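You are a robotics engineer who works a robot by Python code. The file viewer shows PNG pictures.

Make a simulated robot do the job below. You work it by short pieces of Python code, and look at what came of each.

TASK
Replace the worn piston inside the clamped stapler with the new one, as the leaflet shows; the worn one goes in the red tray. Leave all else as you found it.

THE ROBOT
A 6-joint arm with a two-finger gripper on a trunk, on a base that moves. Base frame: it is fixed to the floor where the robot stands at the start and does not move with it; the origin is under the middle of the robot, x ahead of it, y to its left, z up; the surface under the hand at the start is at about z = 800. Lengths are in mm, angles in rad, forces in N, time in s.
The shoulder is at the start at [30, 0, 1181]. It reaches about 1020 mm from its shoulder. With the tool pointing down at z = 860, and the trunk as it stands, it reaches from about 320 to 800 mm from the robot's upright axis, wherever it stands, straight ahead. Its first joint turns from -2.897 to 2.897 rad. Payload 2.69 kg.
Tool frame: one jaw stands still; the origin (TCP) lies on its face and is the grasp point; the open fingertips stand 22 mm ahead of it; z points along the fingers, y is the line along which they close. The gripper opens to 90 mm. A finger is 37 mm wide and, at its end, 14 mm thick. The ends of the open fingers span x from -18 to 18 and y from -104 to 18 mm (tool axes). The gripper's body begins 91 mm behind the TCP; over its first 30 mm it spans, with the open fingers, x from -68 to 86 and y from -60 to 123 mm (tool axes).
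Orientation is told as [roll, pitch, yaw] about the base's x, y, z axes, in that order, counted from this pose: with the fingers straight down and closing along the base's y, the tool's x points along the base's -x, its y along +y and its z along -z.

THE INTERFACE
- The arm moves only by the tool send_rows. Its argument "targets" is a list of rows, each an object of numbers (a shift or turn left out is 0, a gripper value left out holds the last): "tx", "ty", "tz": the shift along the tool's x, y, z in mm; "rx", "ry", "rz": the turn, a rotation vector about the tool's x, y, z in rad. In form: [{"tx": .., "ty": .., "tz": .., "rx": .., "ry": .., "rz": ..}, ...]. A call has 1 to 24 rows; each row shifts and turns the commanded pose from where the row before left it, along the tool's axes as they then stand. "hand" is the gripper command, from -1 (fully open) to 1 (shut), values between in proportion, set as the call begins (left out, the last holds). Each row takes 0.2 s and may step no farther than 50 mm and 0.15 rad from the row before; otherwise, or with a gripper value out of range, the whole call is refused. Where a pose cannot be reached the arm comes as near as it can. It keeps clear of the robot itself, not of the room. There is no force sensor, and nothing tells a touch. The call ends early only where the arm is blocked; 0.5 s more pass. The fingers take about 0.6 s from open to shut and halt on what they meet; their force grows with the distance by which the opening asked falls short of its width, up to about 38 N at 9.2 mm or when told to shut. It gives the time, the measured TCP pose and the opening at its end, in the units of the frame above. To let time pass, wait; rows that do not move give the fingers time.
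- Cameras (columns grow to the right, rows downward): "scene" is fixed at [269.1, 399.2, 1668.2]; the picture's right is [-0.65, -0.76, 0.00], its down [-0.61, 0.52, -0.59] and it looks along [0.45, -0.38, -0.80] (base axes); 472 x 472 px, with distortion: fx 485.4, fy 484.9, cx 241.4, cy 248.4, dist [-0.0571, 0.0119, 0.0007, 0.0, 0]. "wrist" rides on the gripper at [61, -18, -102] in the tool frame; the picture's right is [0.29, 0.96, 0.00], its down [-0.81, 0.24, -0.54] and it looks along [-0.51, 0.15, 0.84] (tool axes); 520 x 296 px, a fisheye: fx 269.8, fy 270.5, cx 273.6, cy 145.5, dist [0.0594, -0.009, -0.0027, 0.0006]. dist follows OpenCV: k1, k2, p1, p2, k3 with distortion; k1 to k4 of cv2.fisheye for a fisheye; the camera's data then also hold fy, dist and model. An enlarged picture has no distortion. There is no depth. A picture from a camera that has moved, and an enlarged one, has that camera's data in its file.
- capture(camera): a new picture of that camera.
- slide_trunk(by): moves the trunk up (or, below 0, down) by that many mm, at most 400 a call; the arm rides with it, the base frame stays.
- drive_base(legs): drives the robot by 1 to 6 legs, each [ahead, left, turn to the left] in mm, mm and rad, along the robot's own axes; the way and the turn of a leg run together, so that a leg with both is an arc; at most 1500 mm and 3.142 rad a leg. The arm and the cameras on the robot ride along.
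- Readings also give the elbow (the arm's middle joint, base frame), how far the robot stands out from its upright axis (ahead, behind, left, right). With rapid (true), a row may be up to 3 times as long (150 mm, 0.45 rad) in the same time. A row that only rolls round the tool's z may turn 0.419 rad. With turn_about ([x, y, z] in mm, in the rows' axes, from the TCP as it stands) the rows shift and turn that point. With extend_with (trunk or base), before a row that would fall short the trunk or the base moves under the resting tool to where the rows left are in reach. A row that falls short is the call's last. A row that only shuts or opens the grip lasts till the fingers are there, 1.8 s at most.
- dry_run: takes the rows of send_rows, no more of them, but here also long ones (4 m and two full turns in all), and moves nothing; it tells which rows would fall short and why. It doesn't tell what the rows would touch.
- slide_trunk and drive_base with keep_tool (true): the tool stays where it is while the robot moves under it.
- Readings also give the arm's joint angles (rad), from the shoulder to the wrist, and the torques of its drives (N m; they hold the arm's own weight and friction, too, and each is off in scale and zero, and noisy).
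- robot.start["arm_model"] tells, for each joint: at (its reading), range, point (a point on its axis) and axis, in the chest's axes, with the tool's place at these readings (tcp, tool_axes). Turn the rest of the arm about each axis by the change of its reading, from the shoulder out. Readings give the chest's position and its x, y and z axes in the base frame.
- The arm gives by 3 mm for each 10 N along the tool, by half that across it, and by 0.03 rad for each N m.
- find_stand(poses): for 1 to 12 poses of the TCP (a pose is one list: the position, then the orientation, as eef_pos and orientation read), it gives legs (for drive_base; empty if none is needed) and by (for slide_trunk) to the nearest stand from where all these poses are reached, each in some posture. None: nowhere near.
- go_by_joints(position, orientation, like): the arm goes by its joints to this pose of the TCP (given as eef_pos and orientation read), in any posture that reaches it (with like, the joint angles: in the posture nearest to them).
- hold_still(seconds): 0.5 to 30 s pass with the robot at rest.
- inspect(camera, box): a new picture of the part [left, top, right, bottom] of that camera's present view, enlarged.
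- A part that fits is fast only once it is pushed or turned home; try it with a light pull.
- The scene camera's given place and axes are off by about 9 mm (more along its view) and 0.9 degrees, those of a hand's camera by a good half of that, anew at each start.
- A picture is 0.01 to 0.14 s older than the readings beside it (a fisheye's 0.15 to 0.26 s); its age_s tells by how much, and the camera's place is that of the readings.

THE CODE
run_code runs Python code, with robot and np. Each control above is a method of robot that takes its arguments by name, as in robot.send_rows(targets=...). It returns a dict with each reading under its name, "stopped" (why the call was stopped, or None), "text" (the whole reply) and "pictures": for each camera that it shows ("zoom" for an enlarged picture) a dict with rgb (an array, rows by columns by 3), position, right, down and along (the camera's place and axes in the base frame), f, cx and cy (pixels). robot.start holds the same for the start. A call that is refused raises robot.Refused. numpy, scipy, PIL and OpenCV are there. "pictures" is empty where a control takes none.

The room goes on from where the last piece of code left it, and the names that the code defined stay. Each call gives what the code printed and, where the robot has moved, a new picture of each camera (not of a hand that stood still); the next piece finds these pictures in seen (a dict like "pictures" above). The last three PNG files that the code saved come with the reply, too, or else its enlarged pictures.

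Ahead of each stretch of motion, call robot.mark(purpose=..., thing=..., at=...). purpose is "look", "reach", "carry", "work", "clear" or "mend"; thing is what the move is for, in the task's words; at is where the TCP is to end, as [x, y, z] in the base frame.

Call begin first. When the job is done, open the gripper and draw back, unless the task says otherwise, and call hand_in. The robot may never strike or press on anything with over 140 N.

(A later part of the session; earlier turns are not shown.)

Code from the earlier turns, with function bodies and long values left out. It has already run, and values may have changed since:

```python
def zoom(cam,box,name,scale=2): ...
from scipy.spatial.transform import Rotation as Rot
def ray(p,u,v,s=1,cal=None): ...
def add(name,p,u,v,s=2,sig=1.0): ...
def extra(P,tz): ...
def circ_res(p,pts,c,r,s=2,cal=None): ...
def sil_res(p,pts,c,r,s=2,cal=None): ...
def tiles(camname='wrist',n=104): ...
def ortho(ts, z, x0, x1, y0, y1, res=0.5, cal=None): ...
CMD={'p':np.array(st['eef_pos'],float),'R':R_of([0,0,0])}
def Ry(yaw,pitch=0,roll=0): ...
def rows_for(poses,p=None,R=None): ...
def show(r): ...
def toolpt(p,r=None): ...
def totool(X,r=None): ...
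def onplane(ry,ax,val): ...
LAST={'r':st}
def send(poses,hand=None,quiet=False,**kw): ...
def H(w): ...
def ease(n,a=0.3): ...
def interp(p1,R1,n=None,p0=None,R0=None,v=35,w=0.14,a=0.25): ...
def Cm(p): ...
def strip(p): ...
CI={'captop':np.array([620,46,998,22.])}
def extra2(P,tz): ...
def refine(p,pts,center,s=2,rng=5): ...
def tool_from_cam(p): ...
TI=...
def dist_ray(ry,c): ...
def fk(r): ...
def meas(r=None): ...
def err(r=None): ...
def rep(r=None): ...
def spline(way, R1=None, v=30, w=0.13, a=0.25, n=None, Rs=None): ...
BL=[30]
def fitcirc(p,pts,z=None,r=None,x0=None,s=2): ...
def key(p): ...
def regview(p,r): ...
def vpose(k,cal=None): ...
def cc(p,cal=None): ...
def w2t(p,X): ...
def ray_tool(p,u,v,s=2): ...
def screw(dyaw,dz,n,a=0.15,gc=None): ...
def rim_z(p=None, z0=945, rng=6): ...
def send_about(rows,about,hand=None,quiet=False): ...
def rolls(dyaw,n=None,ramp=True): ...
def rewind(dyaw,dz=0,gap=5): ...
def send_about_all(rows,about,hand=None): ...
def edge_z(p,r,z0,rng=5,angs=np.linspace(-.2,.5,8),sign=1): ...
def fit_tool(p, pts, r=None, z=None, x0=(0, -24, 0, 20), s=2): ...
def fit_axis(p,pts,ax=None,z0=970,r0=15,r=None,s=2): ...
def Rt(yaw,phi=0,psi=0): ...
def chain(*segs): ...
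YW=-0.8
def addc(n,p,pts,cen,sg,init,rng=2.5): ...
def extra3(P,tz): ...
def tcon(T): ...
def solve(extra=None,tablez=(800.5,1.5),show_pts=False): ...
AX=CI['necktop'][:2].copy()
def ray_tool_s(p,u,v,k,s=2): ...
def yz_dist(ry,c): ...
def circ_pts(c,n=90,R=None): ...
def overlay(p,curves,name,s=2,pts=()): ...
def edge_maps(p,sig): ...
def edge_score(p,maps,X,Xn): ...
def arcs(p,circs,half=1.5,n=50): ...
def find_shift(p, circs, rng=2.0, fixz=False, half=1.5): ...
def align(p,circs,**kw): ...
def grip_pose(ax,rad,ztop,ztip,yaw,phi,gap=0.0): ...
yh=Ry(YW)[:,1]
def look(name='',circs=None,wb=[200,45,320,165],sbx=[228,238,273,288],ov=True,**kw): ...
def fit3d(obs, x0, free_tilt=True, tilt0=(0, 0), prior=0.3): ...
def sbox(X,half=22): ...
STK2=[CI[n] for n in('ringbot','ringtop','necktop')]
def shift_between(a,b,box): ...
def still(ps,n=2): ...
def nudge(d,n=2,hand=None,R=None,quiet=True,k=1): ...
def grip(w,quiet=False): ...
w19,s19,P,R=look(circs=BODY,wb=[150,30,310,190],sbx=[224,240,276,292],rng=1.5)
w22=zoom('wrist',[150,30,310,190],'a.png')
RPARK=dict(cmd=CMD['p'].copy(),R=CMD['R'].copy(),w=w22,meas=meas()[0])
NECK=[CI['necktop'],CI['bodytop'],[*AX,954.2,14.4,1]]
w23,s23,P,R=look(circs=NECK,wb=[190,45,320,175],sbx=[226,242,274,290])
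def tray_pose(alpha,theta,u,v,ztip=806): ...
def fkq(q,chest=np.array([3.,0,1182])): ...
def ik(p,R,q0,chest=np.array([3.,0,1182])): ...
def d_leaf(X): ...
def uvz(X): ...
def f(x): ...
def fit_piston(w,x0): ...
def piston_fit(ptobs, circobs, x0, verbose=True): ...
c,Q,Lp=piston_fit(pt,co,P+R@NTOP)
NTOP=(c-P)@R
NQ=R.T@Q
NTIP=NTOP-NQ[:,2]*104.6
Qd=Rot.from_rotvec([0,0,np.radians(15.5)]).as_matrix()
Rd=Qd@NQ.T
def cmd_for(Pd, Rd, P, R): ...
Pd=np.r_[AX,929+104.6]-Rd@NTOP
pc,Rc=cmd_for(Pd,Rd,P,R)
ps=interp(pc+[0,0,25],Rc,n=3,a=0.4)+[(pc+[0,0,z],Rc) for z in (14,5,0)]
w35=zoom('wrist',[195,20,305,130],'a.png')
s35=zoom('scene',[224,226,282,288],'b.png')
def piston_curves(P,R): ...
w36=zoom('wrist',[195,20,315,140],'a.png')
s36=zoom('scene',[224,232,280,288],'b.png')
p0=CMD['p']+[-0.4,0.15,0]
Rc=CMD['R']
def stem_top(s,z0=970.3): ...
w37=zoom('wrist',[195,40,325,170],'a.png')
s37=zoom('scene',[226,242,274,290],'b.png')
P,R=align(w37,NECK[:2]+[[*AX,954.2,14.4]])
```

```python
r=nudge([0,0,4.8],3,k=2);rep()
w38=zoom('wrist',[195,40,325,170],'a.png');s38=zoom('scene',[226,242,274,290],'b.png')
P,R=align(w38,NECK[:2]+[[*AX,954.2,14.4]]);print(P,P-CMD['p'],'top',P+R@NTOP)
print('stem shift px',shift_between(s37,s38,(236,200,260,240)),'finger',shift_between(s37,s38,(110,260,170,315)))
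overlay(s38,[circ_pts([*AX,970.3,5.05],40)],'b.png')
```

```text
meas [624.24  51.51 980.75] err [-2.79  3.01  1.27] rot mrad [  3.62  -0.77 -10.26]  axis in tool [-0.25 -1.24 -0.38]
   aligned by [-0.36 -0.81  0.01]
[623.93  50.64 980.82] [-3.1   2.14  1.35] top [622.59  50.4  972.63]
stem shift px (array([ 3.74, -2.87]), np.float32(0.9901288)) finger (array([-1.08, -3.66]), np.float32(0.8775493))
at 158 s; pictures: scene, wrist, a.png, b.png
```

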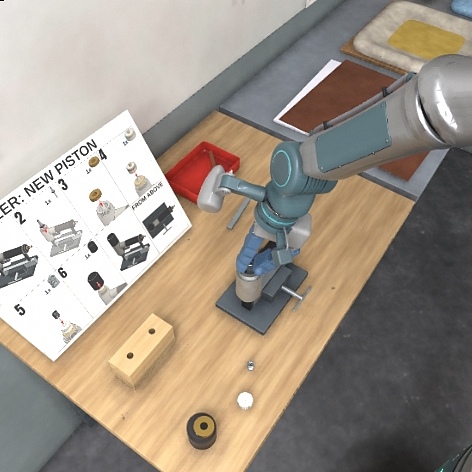

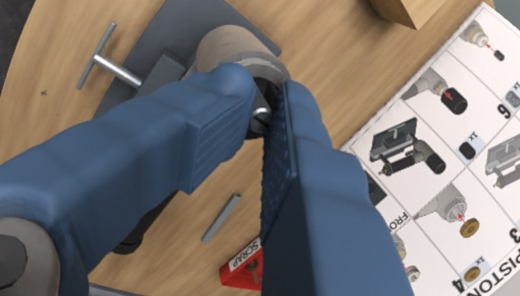

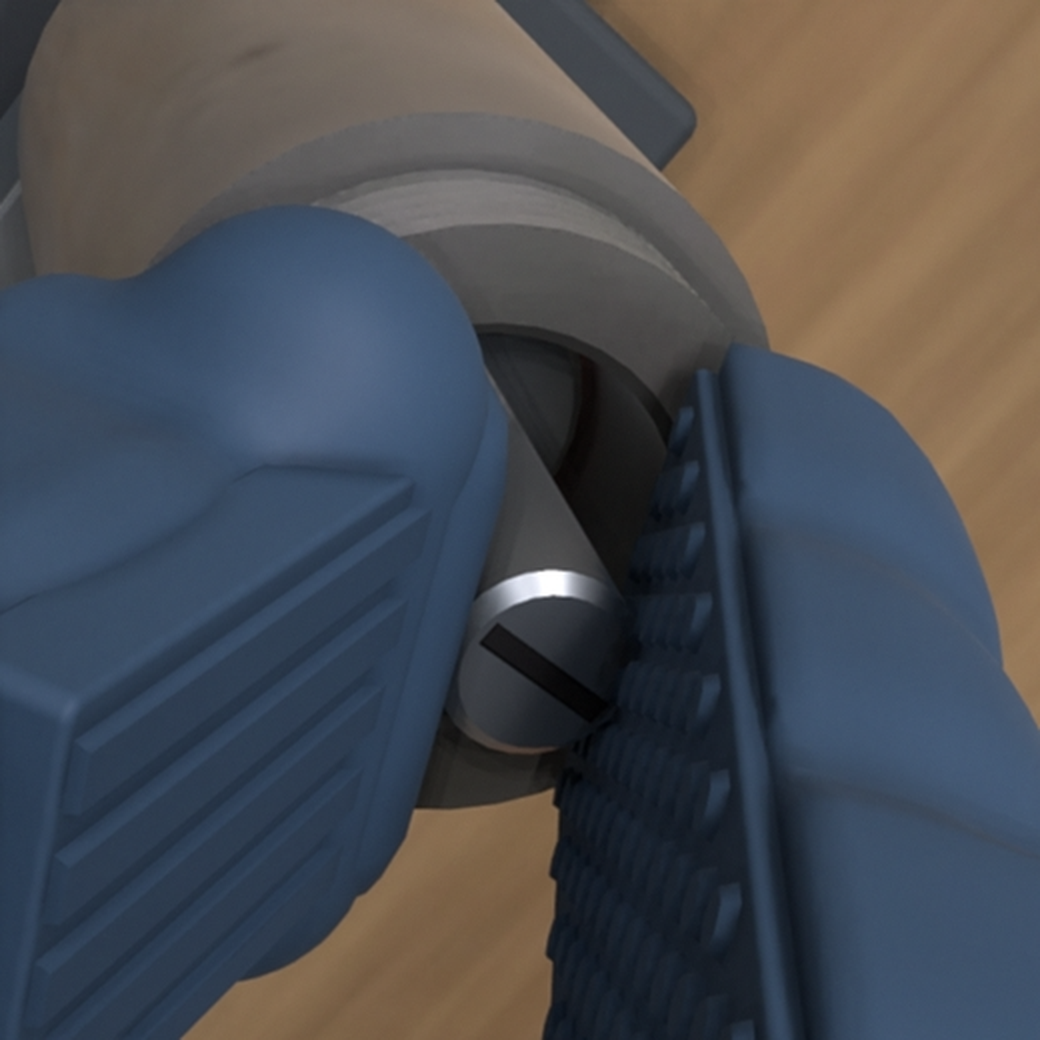

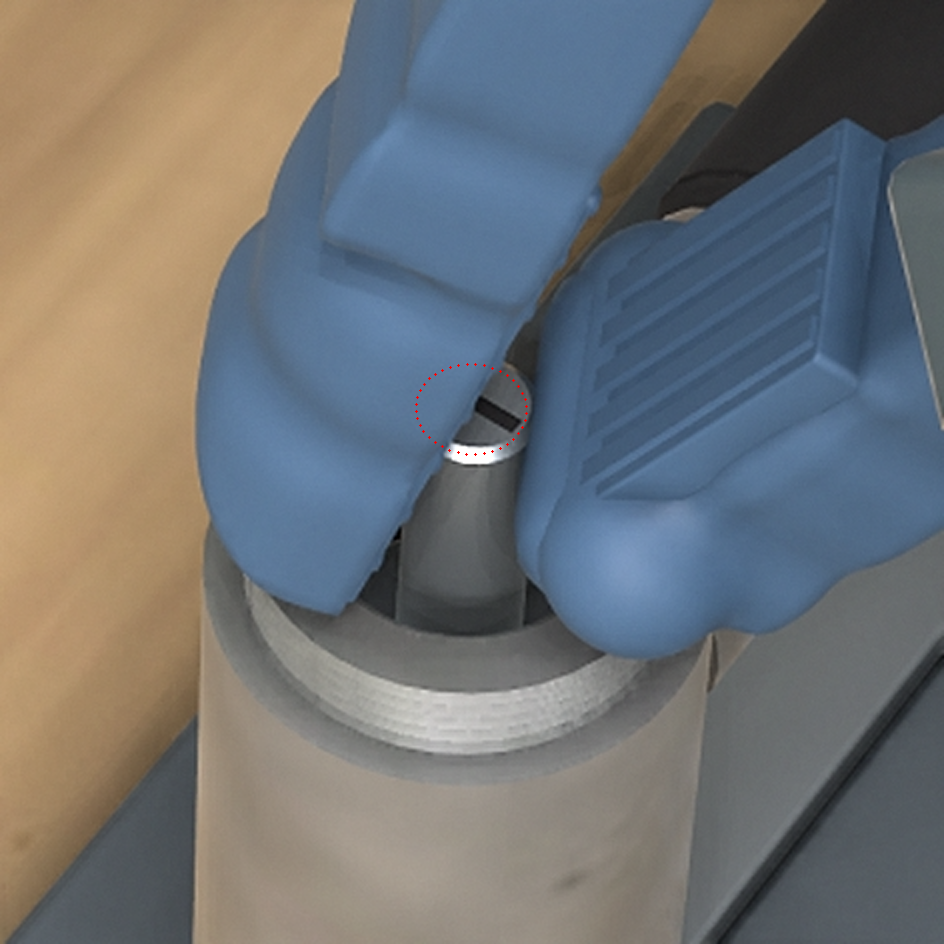

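```python
robot.mark(purpose='work',thing='new piston',at=[625,50,978])
Rc=CMD['R'];p0=CMD['p'].copy()+[0.4,0,0]   # here the stem's top is at 972.5
zs=[3,10,19,26,29,28,24,18,11,4,0,-3,-6,-8.5,-10.5]
r=send(still([(p0+[-0.6*(i>5),0,z],Rc) for i,z in enumerate(zs)],3));rep()
w39=zoom('wrist',[195,40,325,170],'a.png');s39=zoom('scene',[226,242,274,290],'b.png')
P,R=align(w39,NECK[:2]+[[*AX,954.2,14.4]]);print(P,P-CMD['p'],'top',P+R@NTOP,'tip z',(P+R@[0,1,22.7])[2])
print('stem shift px',shift_between(s37,s39,(236,200,260,240)))
overlay(s39,[circ_pts([*AX,970.3,5.05],40)],'b.png')
```

```text
t 161.5 pos [624.7, 50.1, 978.9] ori [0.299, 0.016, -0.831] w 8.9 stopped None
   cmd [626.83  48.5  968.97] err [-2.13  1.6   9.93] roterr [  6.9  -4.6 -10.6] q [0.0, 0.663, 0.0, 1.81, 0.457, 0.496, 0.449] tq [2.46, -13.2, 0.07, -4.12, -0.6, -0.25, 0.05]
   meas [624.73  50.06 978.47] err [-2.1   1.56  9.5 ] rot mrad [  6.63  -5.67 -11.43]  axis in tool [ 1.15 -0.65 -0.18]
   aligned by [ 0.01  0.72 -0.37]
[624.73  50.79 978.22] [-2.1   2.29  9.25] top [623.44  50.57 970.02] tip z 956.8297746690598
stem shift px (array([0.79, 1.18]), np.float32(0.98751223))
at 162 s; pictures: scene, wrist, a.png, b.png
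```

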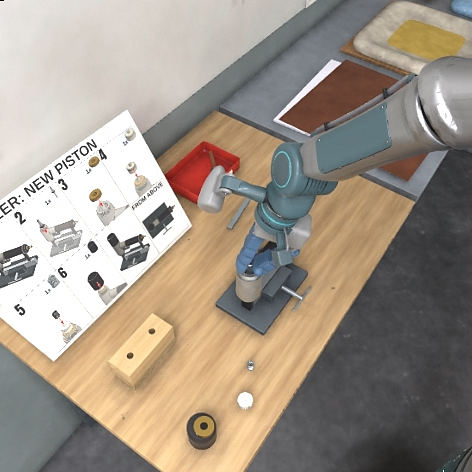

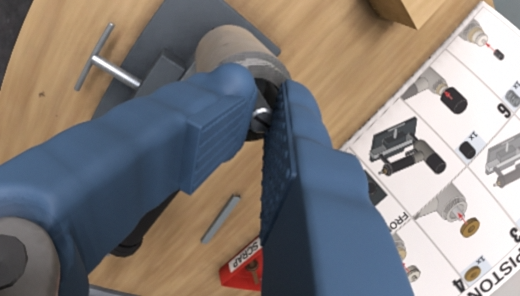

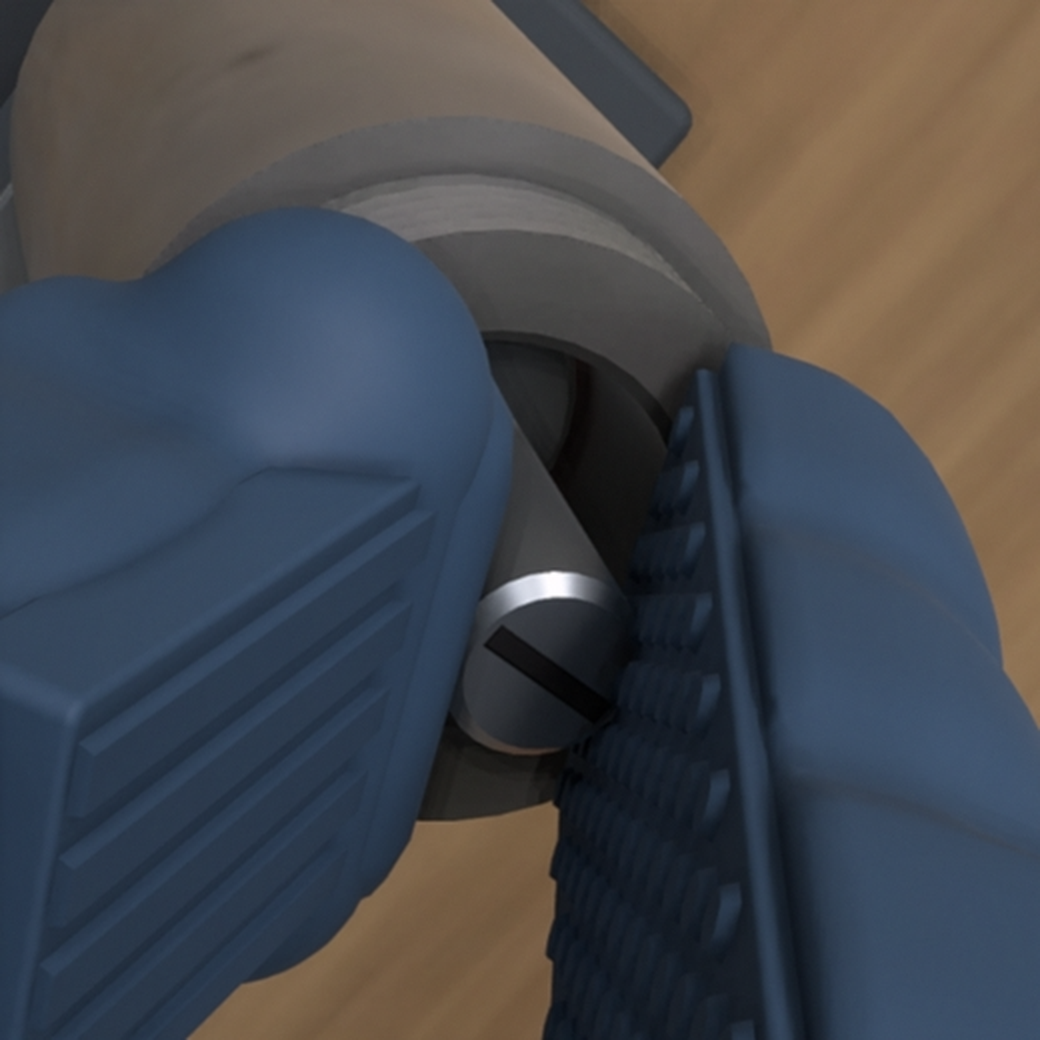

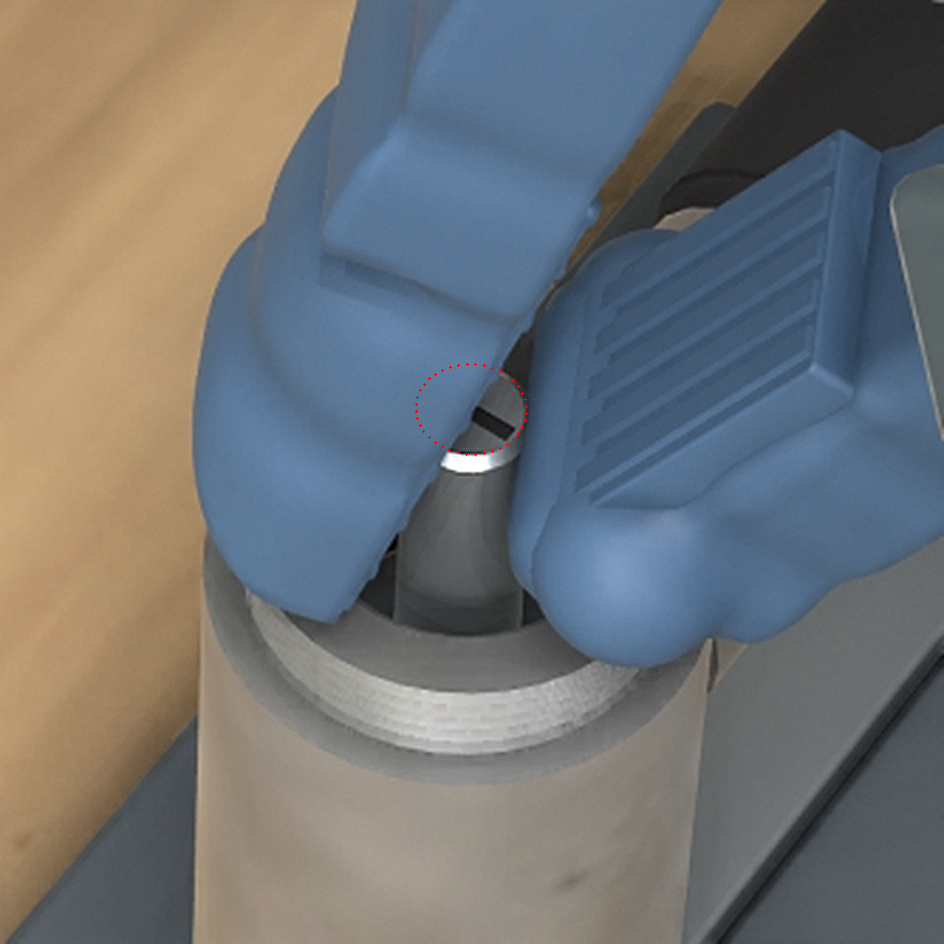

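```python
r=nudge([0.2,0,9.2],4,k=2);rep()
w40=zoom('wrist',[195,40,325,170],'a.png');s40=zoom('scene',[226,242,274,290],'b.png')
P,R=align(w40,NECK[:2]+[[*AX,954.2,14.4]]);print(P,P-CMD['p'],'top',P+R@NTOP,LAST['r']['joint torques'])
print('stem shift px',shift_between(s37,s40,(236,200,260,240)),shift_between(s39,s40,(236,200,260,240)))
overlay(s40,[circ_pts([*AX,970.3,5.05],40)],'b.png')
```

```text
meas [624.8   50.52 979.37] err [-2.23  2.02  1.2 ] rot mrad [ 2.23 -0.45 -9.9 ]  axis in tool [ 0.86 -1.   -0.29]
   aligned by [-0.76  0.48  0.02]
[623.87  50.94 979.34] [-3.16  2.43  1.17] top [622.54  50.68 971.15] [1.43, -24.91, -0.22, -8.31, 0.28, 0.19, 0.03]
stem shift px (array([2.55, 2.96]), np.float32(0.99172014)) (array([1.72, 1.77]), np.float32(0.9819052))
at 163 s; pictures: scene, wrist, a.png, b.png
```

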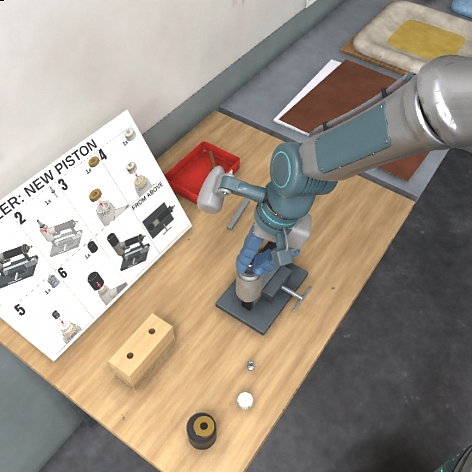

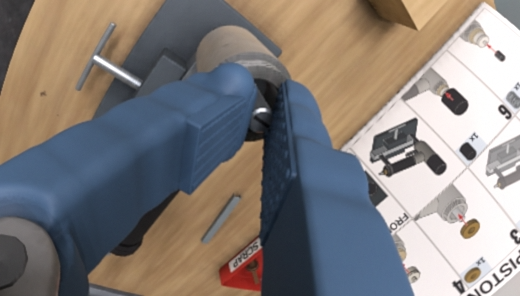

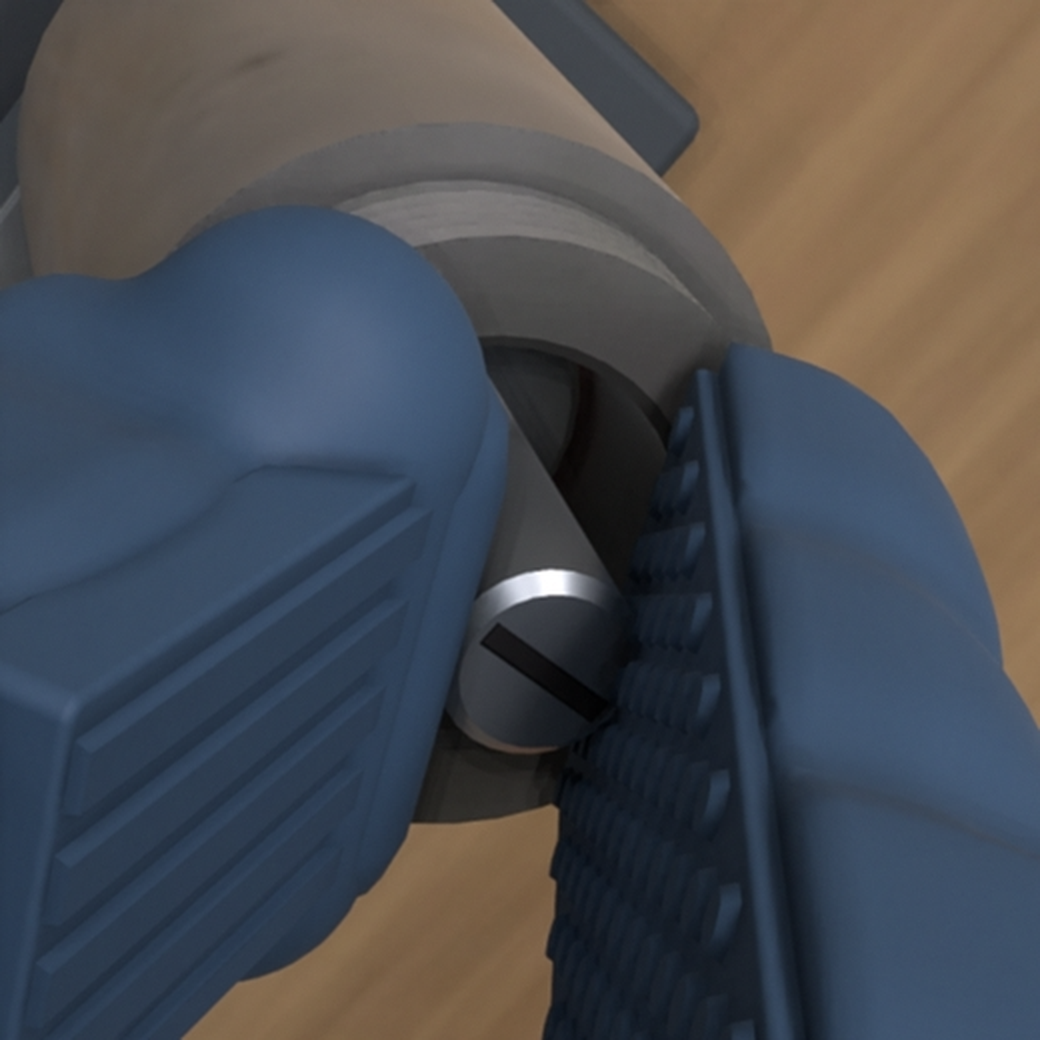

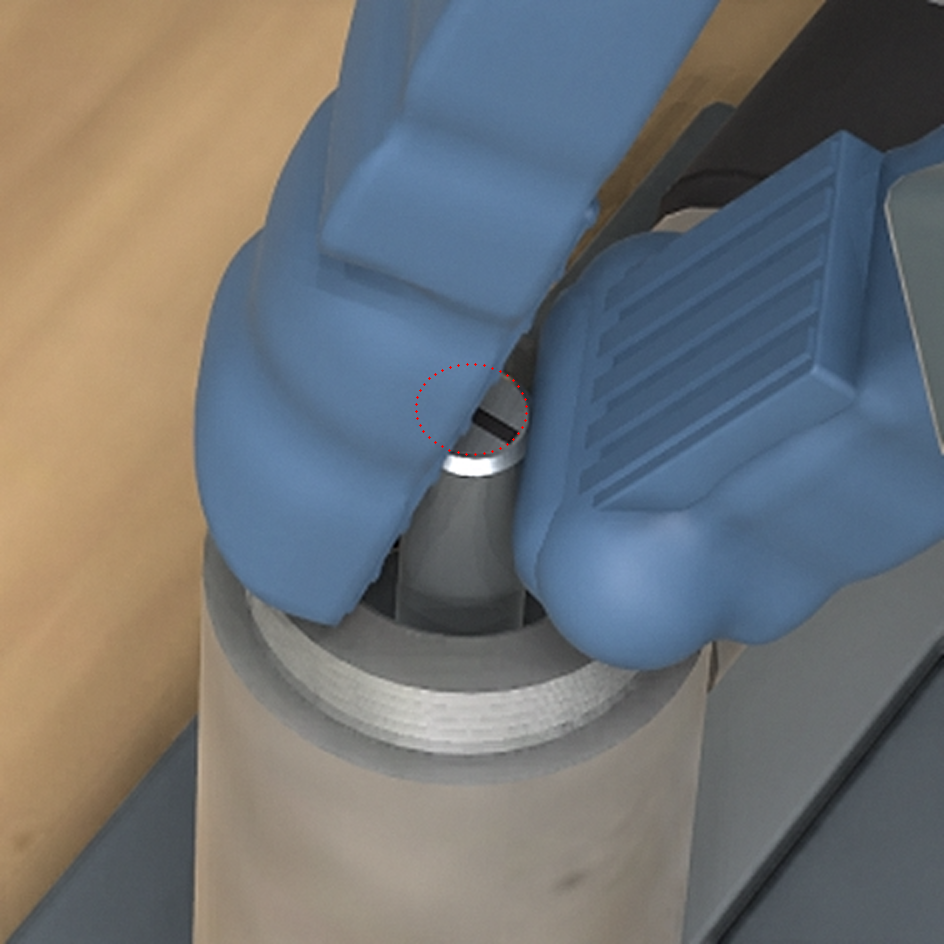

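```python
robot.mark(purpose='work',thing='new piston',at=[625,50,978])
Rc=CMD['R'];p0=CMD['p'].copy()   # stem's top at about 971.2
zs=[3,11,21,28,30,27,20,12,5,0,-2.5,-4]
r=send(still([(p0+[0.5 if i<5 else -0.1,-0.1,z],Rc) for i,z in enumerate(zs)],1));rep()
s41=robot.inspect(camera='scene',box=[226,242,274,290])['pictures']['zoom']
print('stem shift px',shift_between(s37,s41,(236,200,260,240)))
robot.mark(purpose='clear',thing='new piston',at=[628,54,1005])
p0=CMD['p'].copy()
r=send([(p0+yh*1.5+[0,0,2],Rc),(p0+yh*3+[0,0,3.5],Rc),(p0+yh*4+[0,0,8],Rc),(p0+yh*4+[0,0,8],Rc),(p0+yh*4+[0,0,8],Rc)],hand=H(46))
w42=zoom('wrist',[175,30,315,170],'a.png');s42=zoom('scene',[226,242,274,290],'b.png')
P,R=align(w42,NECK)
print('new vs old stem (px)',shift_between(s23,s42,(218,185,262,232)))
overlay(w42,[circ_pts([*AX,970.3,5.05],40)]+[circ_pts(c[:4],60) for c in NECK],'a.png')
```

```text
t 165.5 pos [624.8, 50.9, 978.7] ori [0.297, 0.017, -0.832] w 8.9 stopped None
   cmd [626.93  48.4  974.17] err [-2.13  2.5   4.53] roterr [  6.3  -2.5 -11.5] q [0.0, 0.66, 0.0, 1.813, 0.454, 0.497, 0.452] tq [2.02, -19.58, -0.12, -6.66, -0.12, 0.1, -0.01]
   meas [624.14  51.18 978.69] err [-2.79  2.78  4.52] rot mrad [  5.54  -2.1  -11.  ]  axis in tool [-0.07 -0.95 -0.29]
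stem shift px (array([3.4, 0.1]), np.float32(0.9937983))
t 166.6 pos [627.0, 53.7, 983.7] ori [0.291, 0.017, -0.827] w 45.8 stopped None
   cmd [629.8   51.19 982.17] err [-2.8   2.51  1.53] roterr [ 2.2  2.  -6.5] q [-0.007, 0.656, 0.0, 1.805, 0.435, 0.51, 0.475] tq [1.51, -24.02, 0.03, -9.2, 0.14, -0.16, 0.03]
   aligned by [ 0.72 -0.39 -1.64]
new vs old stem (px) (array([2.21, 0.13]), np.float32(0.8690444))
at 167 s; pictures: scene, wrist, b.png, a.png
```

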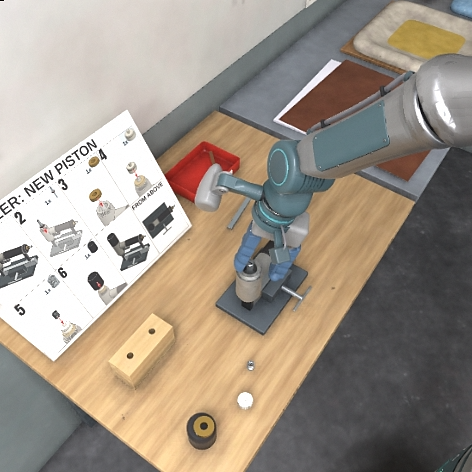

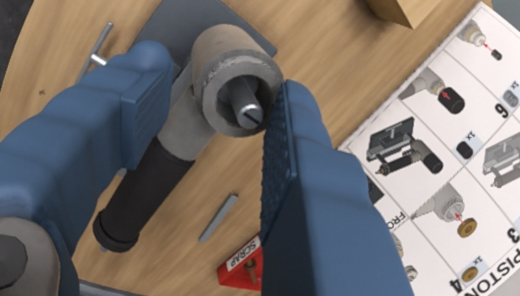

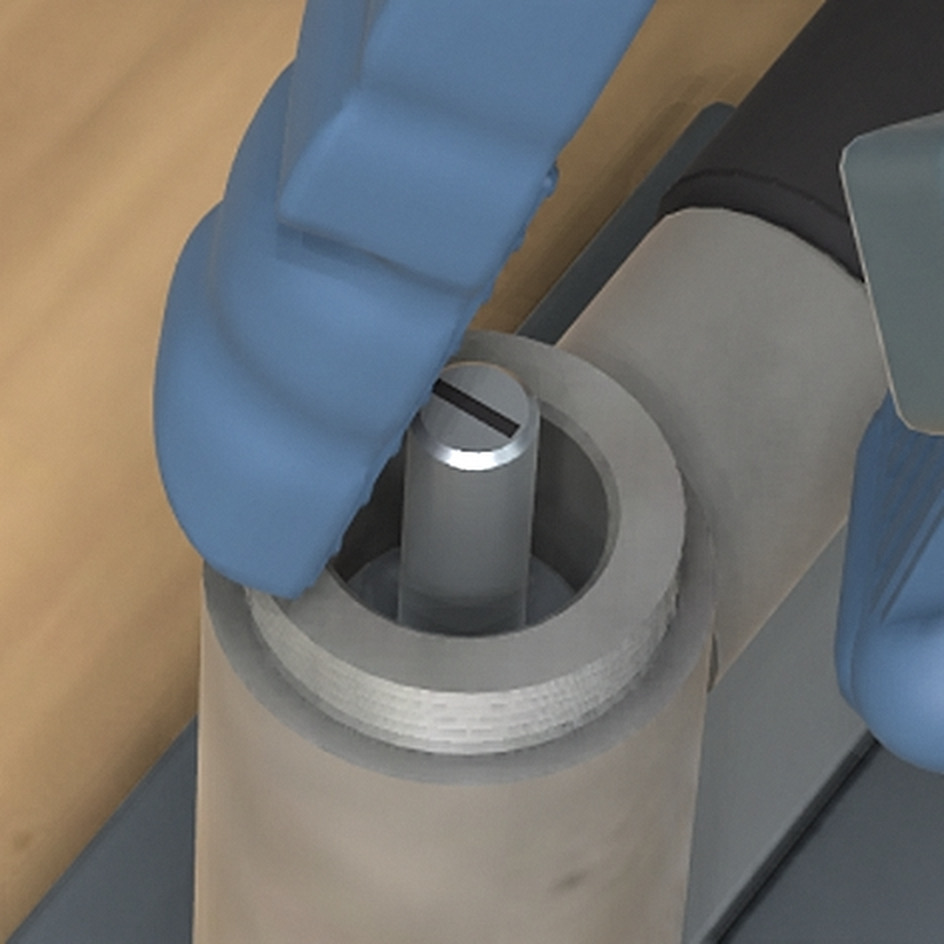

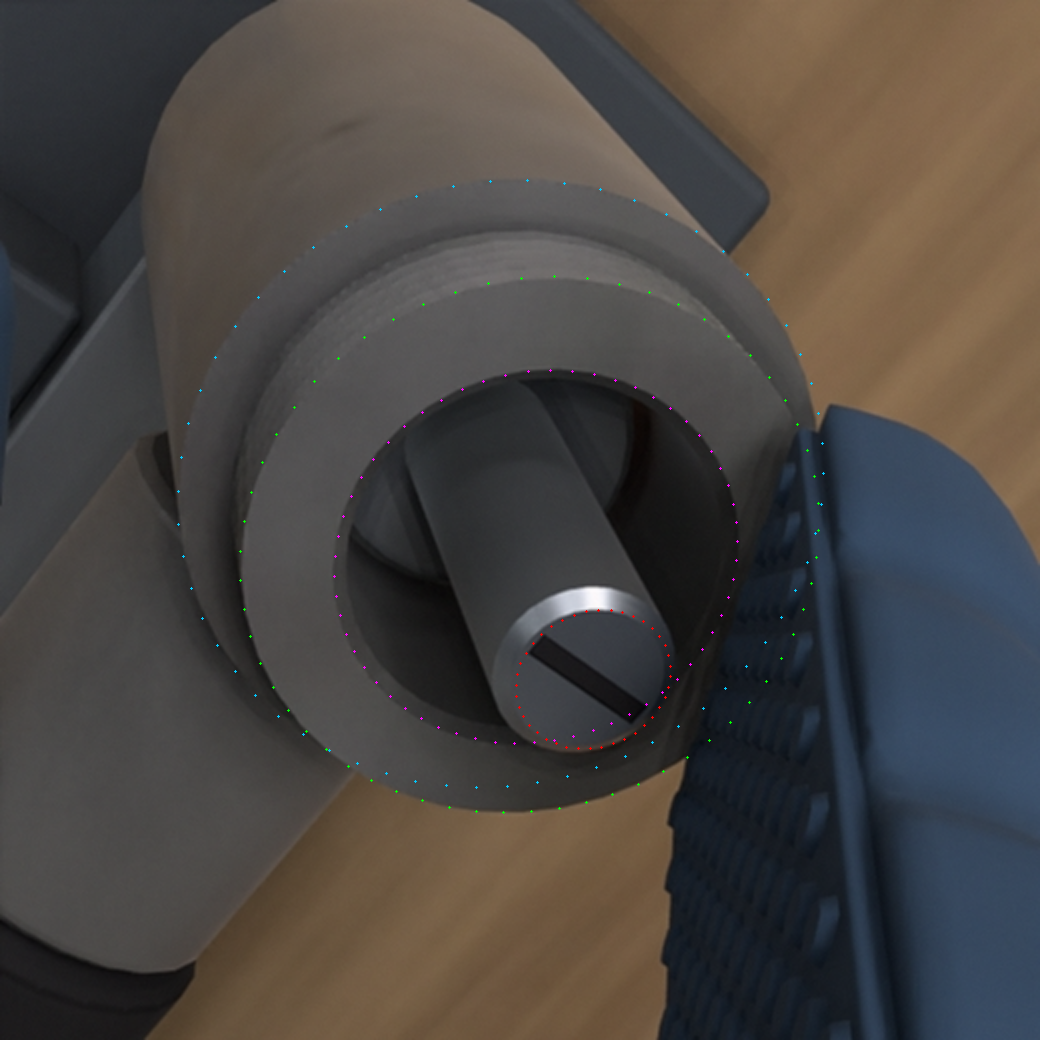

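```python
STEM=AX-0.45*yh[:2]
def ring_in(w,c0):
    c0=np.array(c0,float);return c0+find_shift(w,[[*c0,17,1],[*c0,6.55,1],[c0[0],c0[1],c0[2]-8.3,17]],rng=3)
def ring_tool(w,c0):
    c=ring_in(w,c0);return w2t(w,c),c
RT_grip=ring_tool(w19,[*(AX-.6*yh[:2]),962.4])[0];RT_rel=ring_tool(w22,RPARK['c'])[0];print('ring in tool: first grip',RT_grip,'released',RT_rel)
robot.mark(purpose='reach',thing='ring',at=[486,281,877])
RG=RPARK['R'];pc=RPARK['cmd']+[0,0,1.5];p0=CMD['p'].copy();BL[0]=35
ps=spline([p0+[0,0,40],pc+[30,-45,125],pc+yh*3.5+[0,0,55],pc+yh*2.5+[0,0,3]],RG,v=38,a=0.25,Rs=(0.08,0.7))
r=send(still(ps,2),hand=H(46));rep()
w43=zoom('wrist',[150,30,310,190],'a.png');cc(w43)
t,c=ring_tool(w43,RPARK['c']);print(t,c,'to go (level axes)',((t-RT_rel)@RG.T)@Ry(YW))
overlay(w43,[circ_pts([*c,17]),circ_pts([*c,6.55])],'a.png')
```

```text
ring in tool: first grip [ -0.47 -15.93  11.87] released [ -0.39 -16.4   11.32]
t 170.7 pos [489.1, 282.2, 879.3] ori [0.14, 0.002, -0.806] w 45.8 stopped None
   cmd [488.78 279.79 878.6 ] err [0.32 2.41 0.7 ] roterr [ 1.4  1.4 -6. ] q [-0.538, 0.778, 0.0, 1.939, 0.113, 0.286, 1.237] tq [1.43, -24.6, -0.25, -6.82, 0.04, -0.1, 0.03]
   meas [490.03 282.7  879.78] err [1.25 2.92 1.18] rot mrad [ 0.27  0.19 -6.9 ]  axis in tool [-260.02  -63.66   -9.06]
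[  0.42 -18.85  13.24] [477.32 271.24 863.9 ] to go (level axes) [ 0.81 -2.16  2.24]
at 171 s; pictures: scene, wrist, a.png
```

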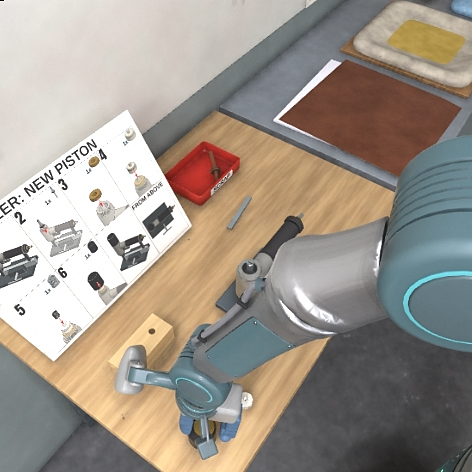

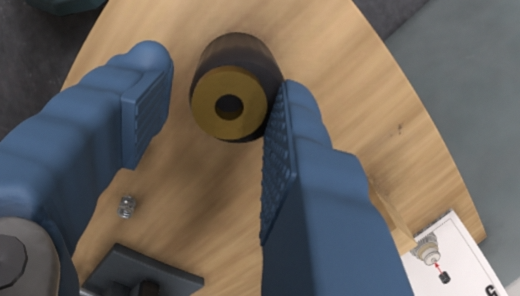

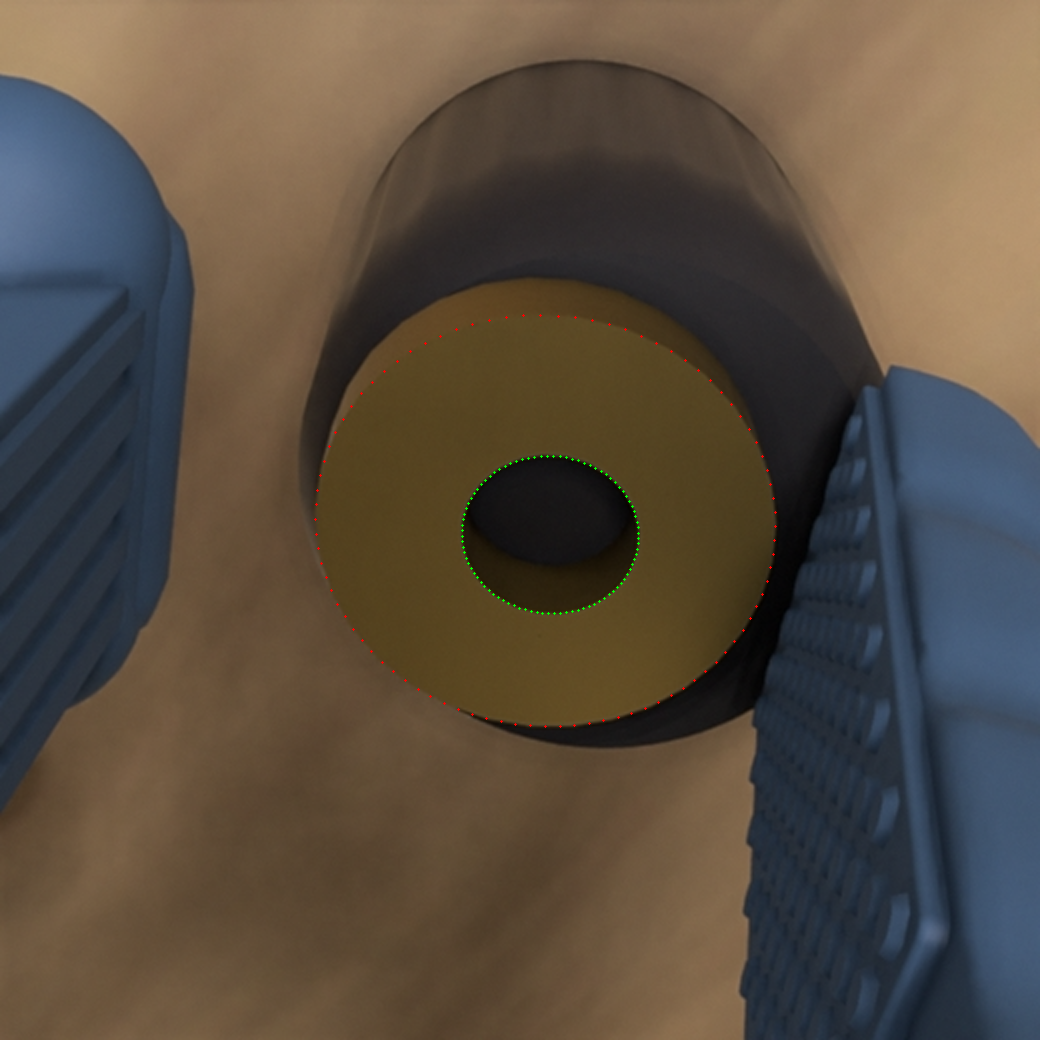

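```python
r=nudge(Ry(YW)@np.array([0.7,-2.1,2.3]),2,k=0)
r=grip(30)
w44=zoom('wrist',[150,30,310,190],'a.png');cc(w44)
t,c=ring_tool(w44,c);print(t,'first grip',RT_grip)
overlay(w44,[circ_pts([*c,17]),circ_pts([*c,6.55])],'c.png')
if abs(t[2]-RT_grip[2])<1.2:
    robot.mark(purpose='carry',thing='ring',at=[633,60,977])
    RG=CMD['R'];e=np.array([-2.5,1.8,0.6]);p0=CMD['p'].copy()
    PA=np.r_[STEM,970.3+8.3+4]-RG@t;BL[0]=35
    ps=spline([p0+[0,0,90],PA+[-30,50,40],PA+[0,0,25]-e,PA-e],RG,v=38,a=0.25)
    r=send(still(ps,2));rep()
    w45=zoom('wrist',[150,20,310,180],'a.png');s45=zoom('scene',[224,236,276,288],'b.png')
    P,R=align(w45,NECK[:2]+[[*AX,954.2,14.4]],rng=1.5);c=ring_in(w45,P+R@t);print('ring at',c,w2t(w45,c),'stem',STEM,'err',P-CMD['p'])
    overlay(w45,[circ_pts([*c,17]),circ_pts([*c,6.55]),circ_pts([*STEM,970.3,5.05])]+[circ_pts(k[:4],60) for k in NECK],'a.png')
    overlay(s45,[circ_pts([*c,17]),circ_pts([*c,6.55]),circ_pts([*STEM,970.3,5.05])],'b.png')
```

```text
t 172.4 pos [486.9, 282.2, 876.6] ori [0.138, 0.0, -0.806] w 32.5 stopped None
   cmd [486.79 278.83 876.3 ] err [0.11 3.37 0.3 ] roterr [-1.4  1.4 -6. ] q [-0.539, 0.78, 0.0, 1.946, 0.113, 0.279, 1.239] tq [1.35, -24.1, 0.11, -6.9, -0.09, -0.22, 0.04]
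[ -0.02 -15.96  12.69] first grip [ -0.47 -15.93  11.87]
t 176.5 pos [634.5, 59.4, 995.5] ori [0.14, 0.002, -0.806] w 32.5 stopped None
   cmd [635.69  58.13 996.79] err [-1.19  1.27 -1.29] roterr [ 1.4  1.4 -6. ] q [-0.063, 0.679, 0.0, 1.679, 0.145, 0.679, 0.761] tq [1.15, -25.2, -0.02, -9.33, 0.12, -0.17, 0.0]
   meas [634.86  59.45 996.64] err [-0.82  1.32 -0.16] rot mrad [-0.28  1.   -6.64]  axis in tool [  1.4  -14.32  -2.  ]
   aligned by [-0.02  0.72  0.14]
ring at [624.64  50.44 981.71] [ -0.04 -15.93  12.65] stem [623.13  50.14] err [-0.95  2.03 -0.34]
at 177 s; pictures: scene, wrist, c.png, a.png, b.png
```

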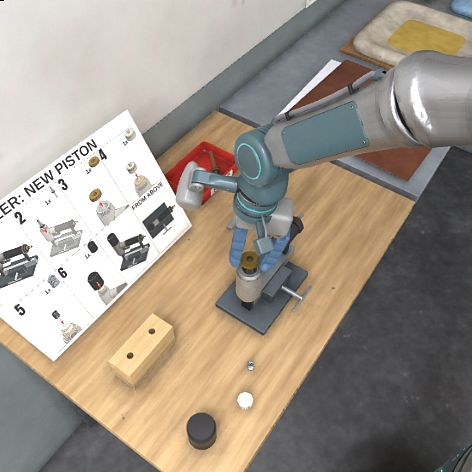

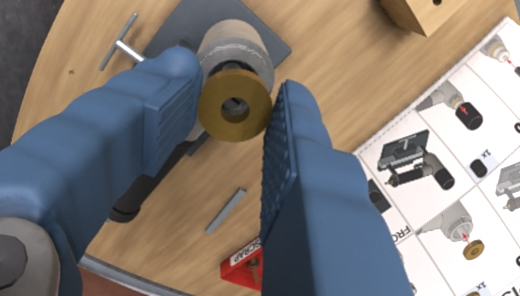

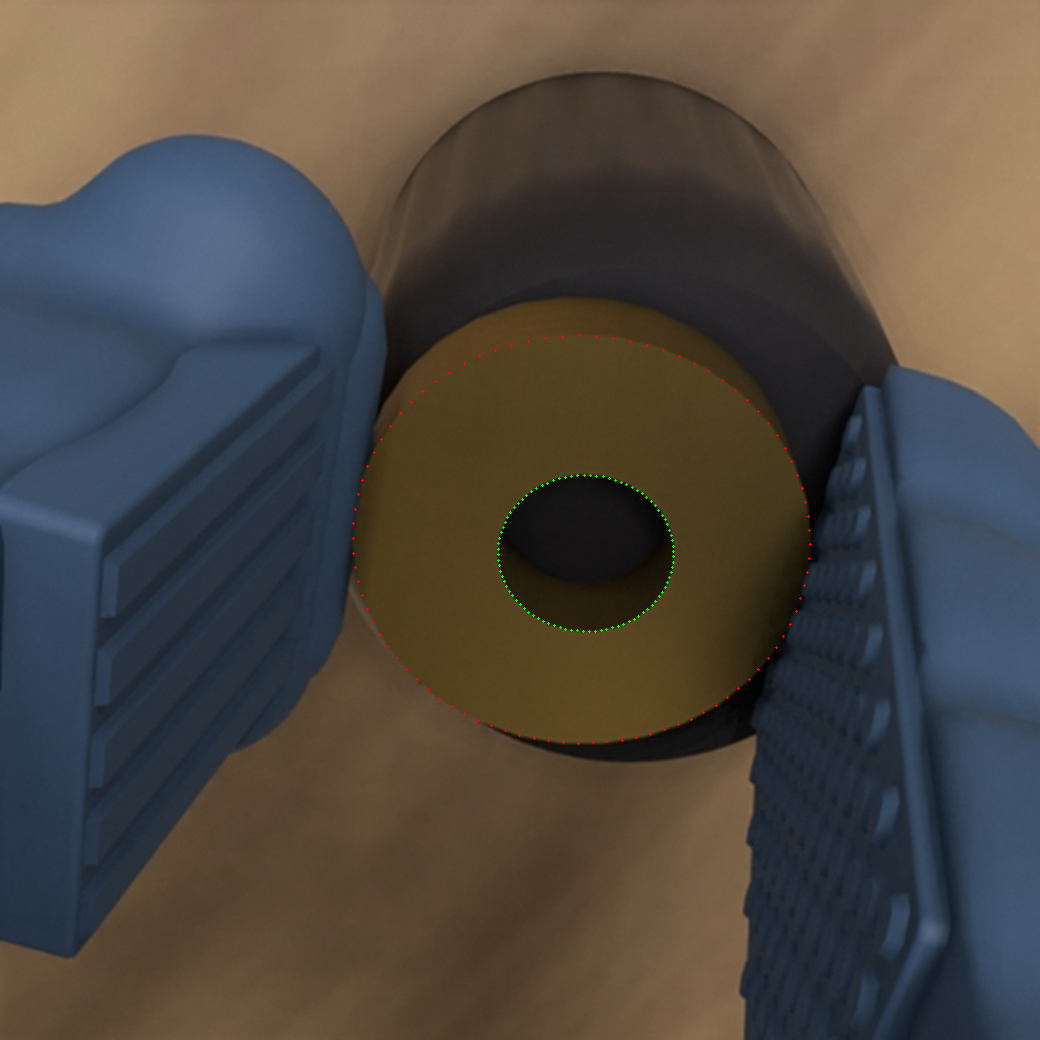

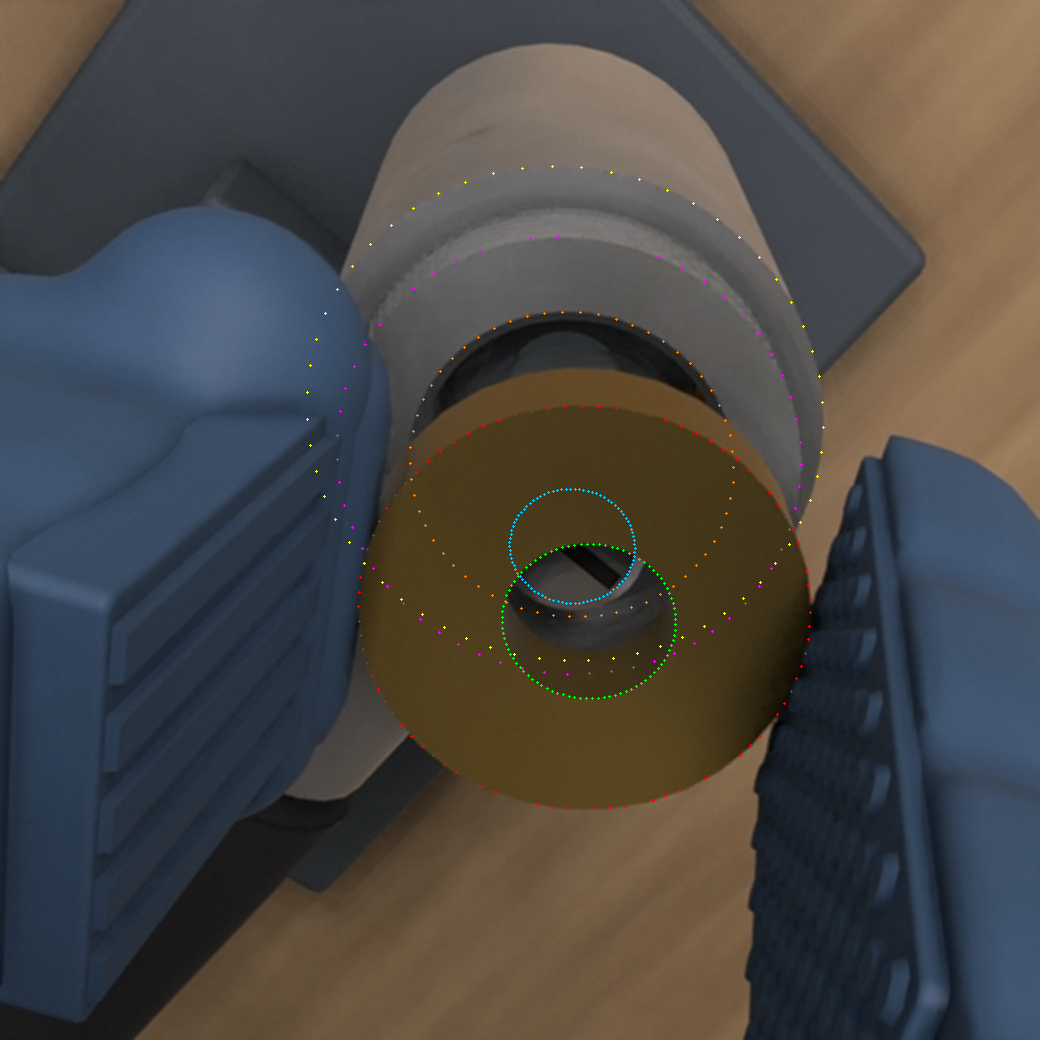

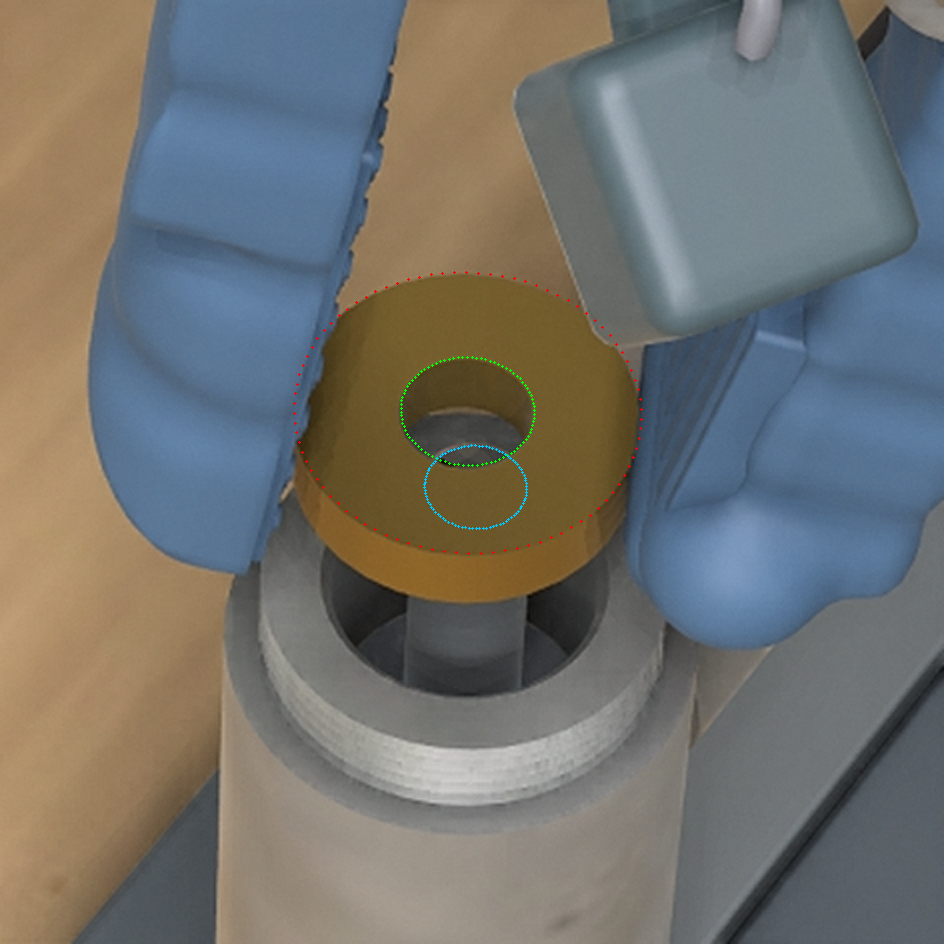

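```python
import inspect as _ins
print(STK2,NECK,STEM)
w,s,P,R=look(circs=STK2 if False else NECK,wb=[165,30,335,200],ov=False)
t,c=ring_tool(w,[624.64,50.44,981.7]);print(t,c)
overlay(w,[circ_pts([*c,17]),circ_pts([*c,6.55]),circ_pts([*STEM[:2],970.3,5]),circ_pts(CI['necktop'])],'a.png')
```

```text
[array([623.42,  50.42, 954.07,  16.93]), array([623.48,  50.51, 962.51,  16.94]), array([623.45,  50.45, 954.19,  20.6 ])] [array([623.45,  50.45, 954.19,  20.6 ]), array([623.29,  50.47, 945.4 ,  24.05]), [np.float64(623.4544158738698), np.float64(50.45324448343245), 954.2, 14.4, 1]] [623.13  50.14]
   aligned by [ 0.16 -0.02 -0.65]
   pose [634.9   60.14 995.81] err [-0.79  2.01 -0.99] rot [ 0.09  1.08 -6.5 ]
[ -0.05 -15.98  12.77] [624.78  50.39 980.95]
at 177 s; pictures: b.png, a.png
```

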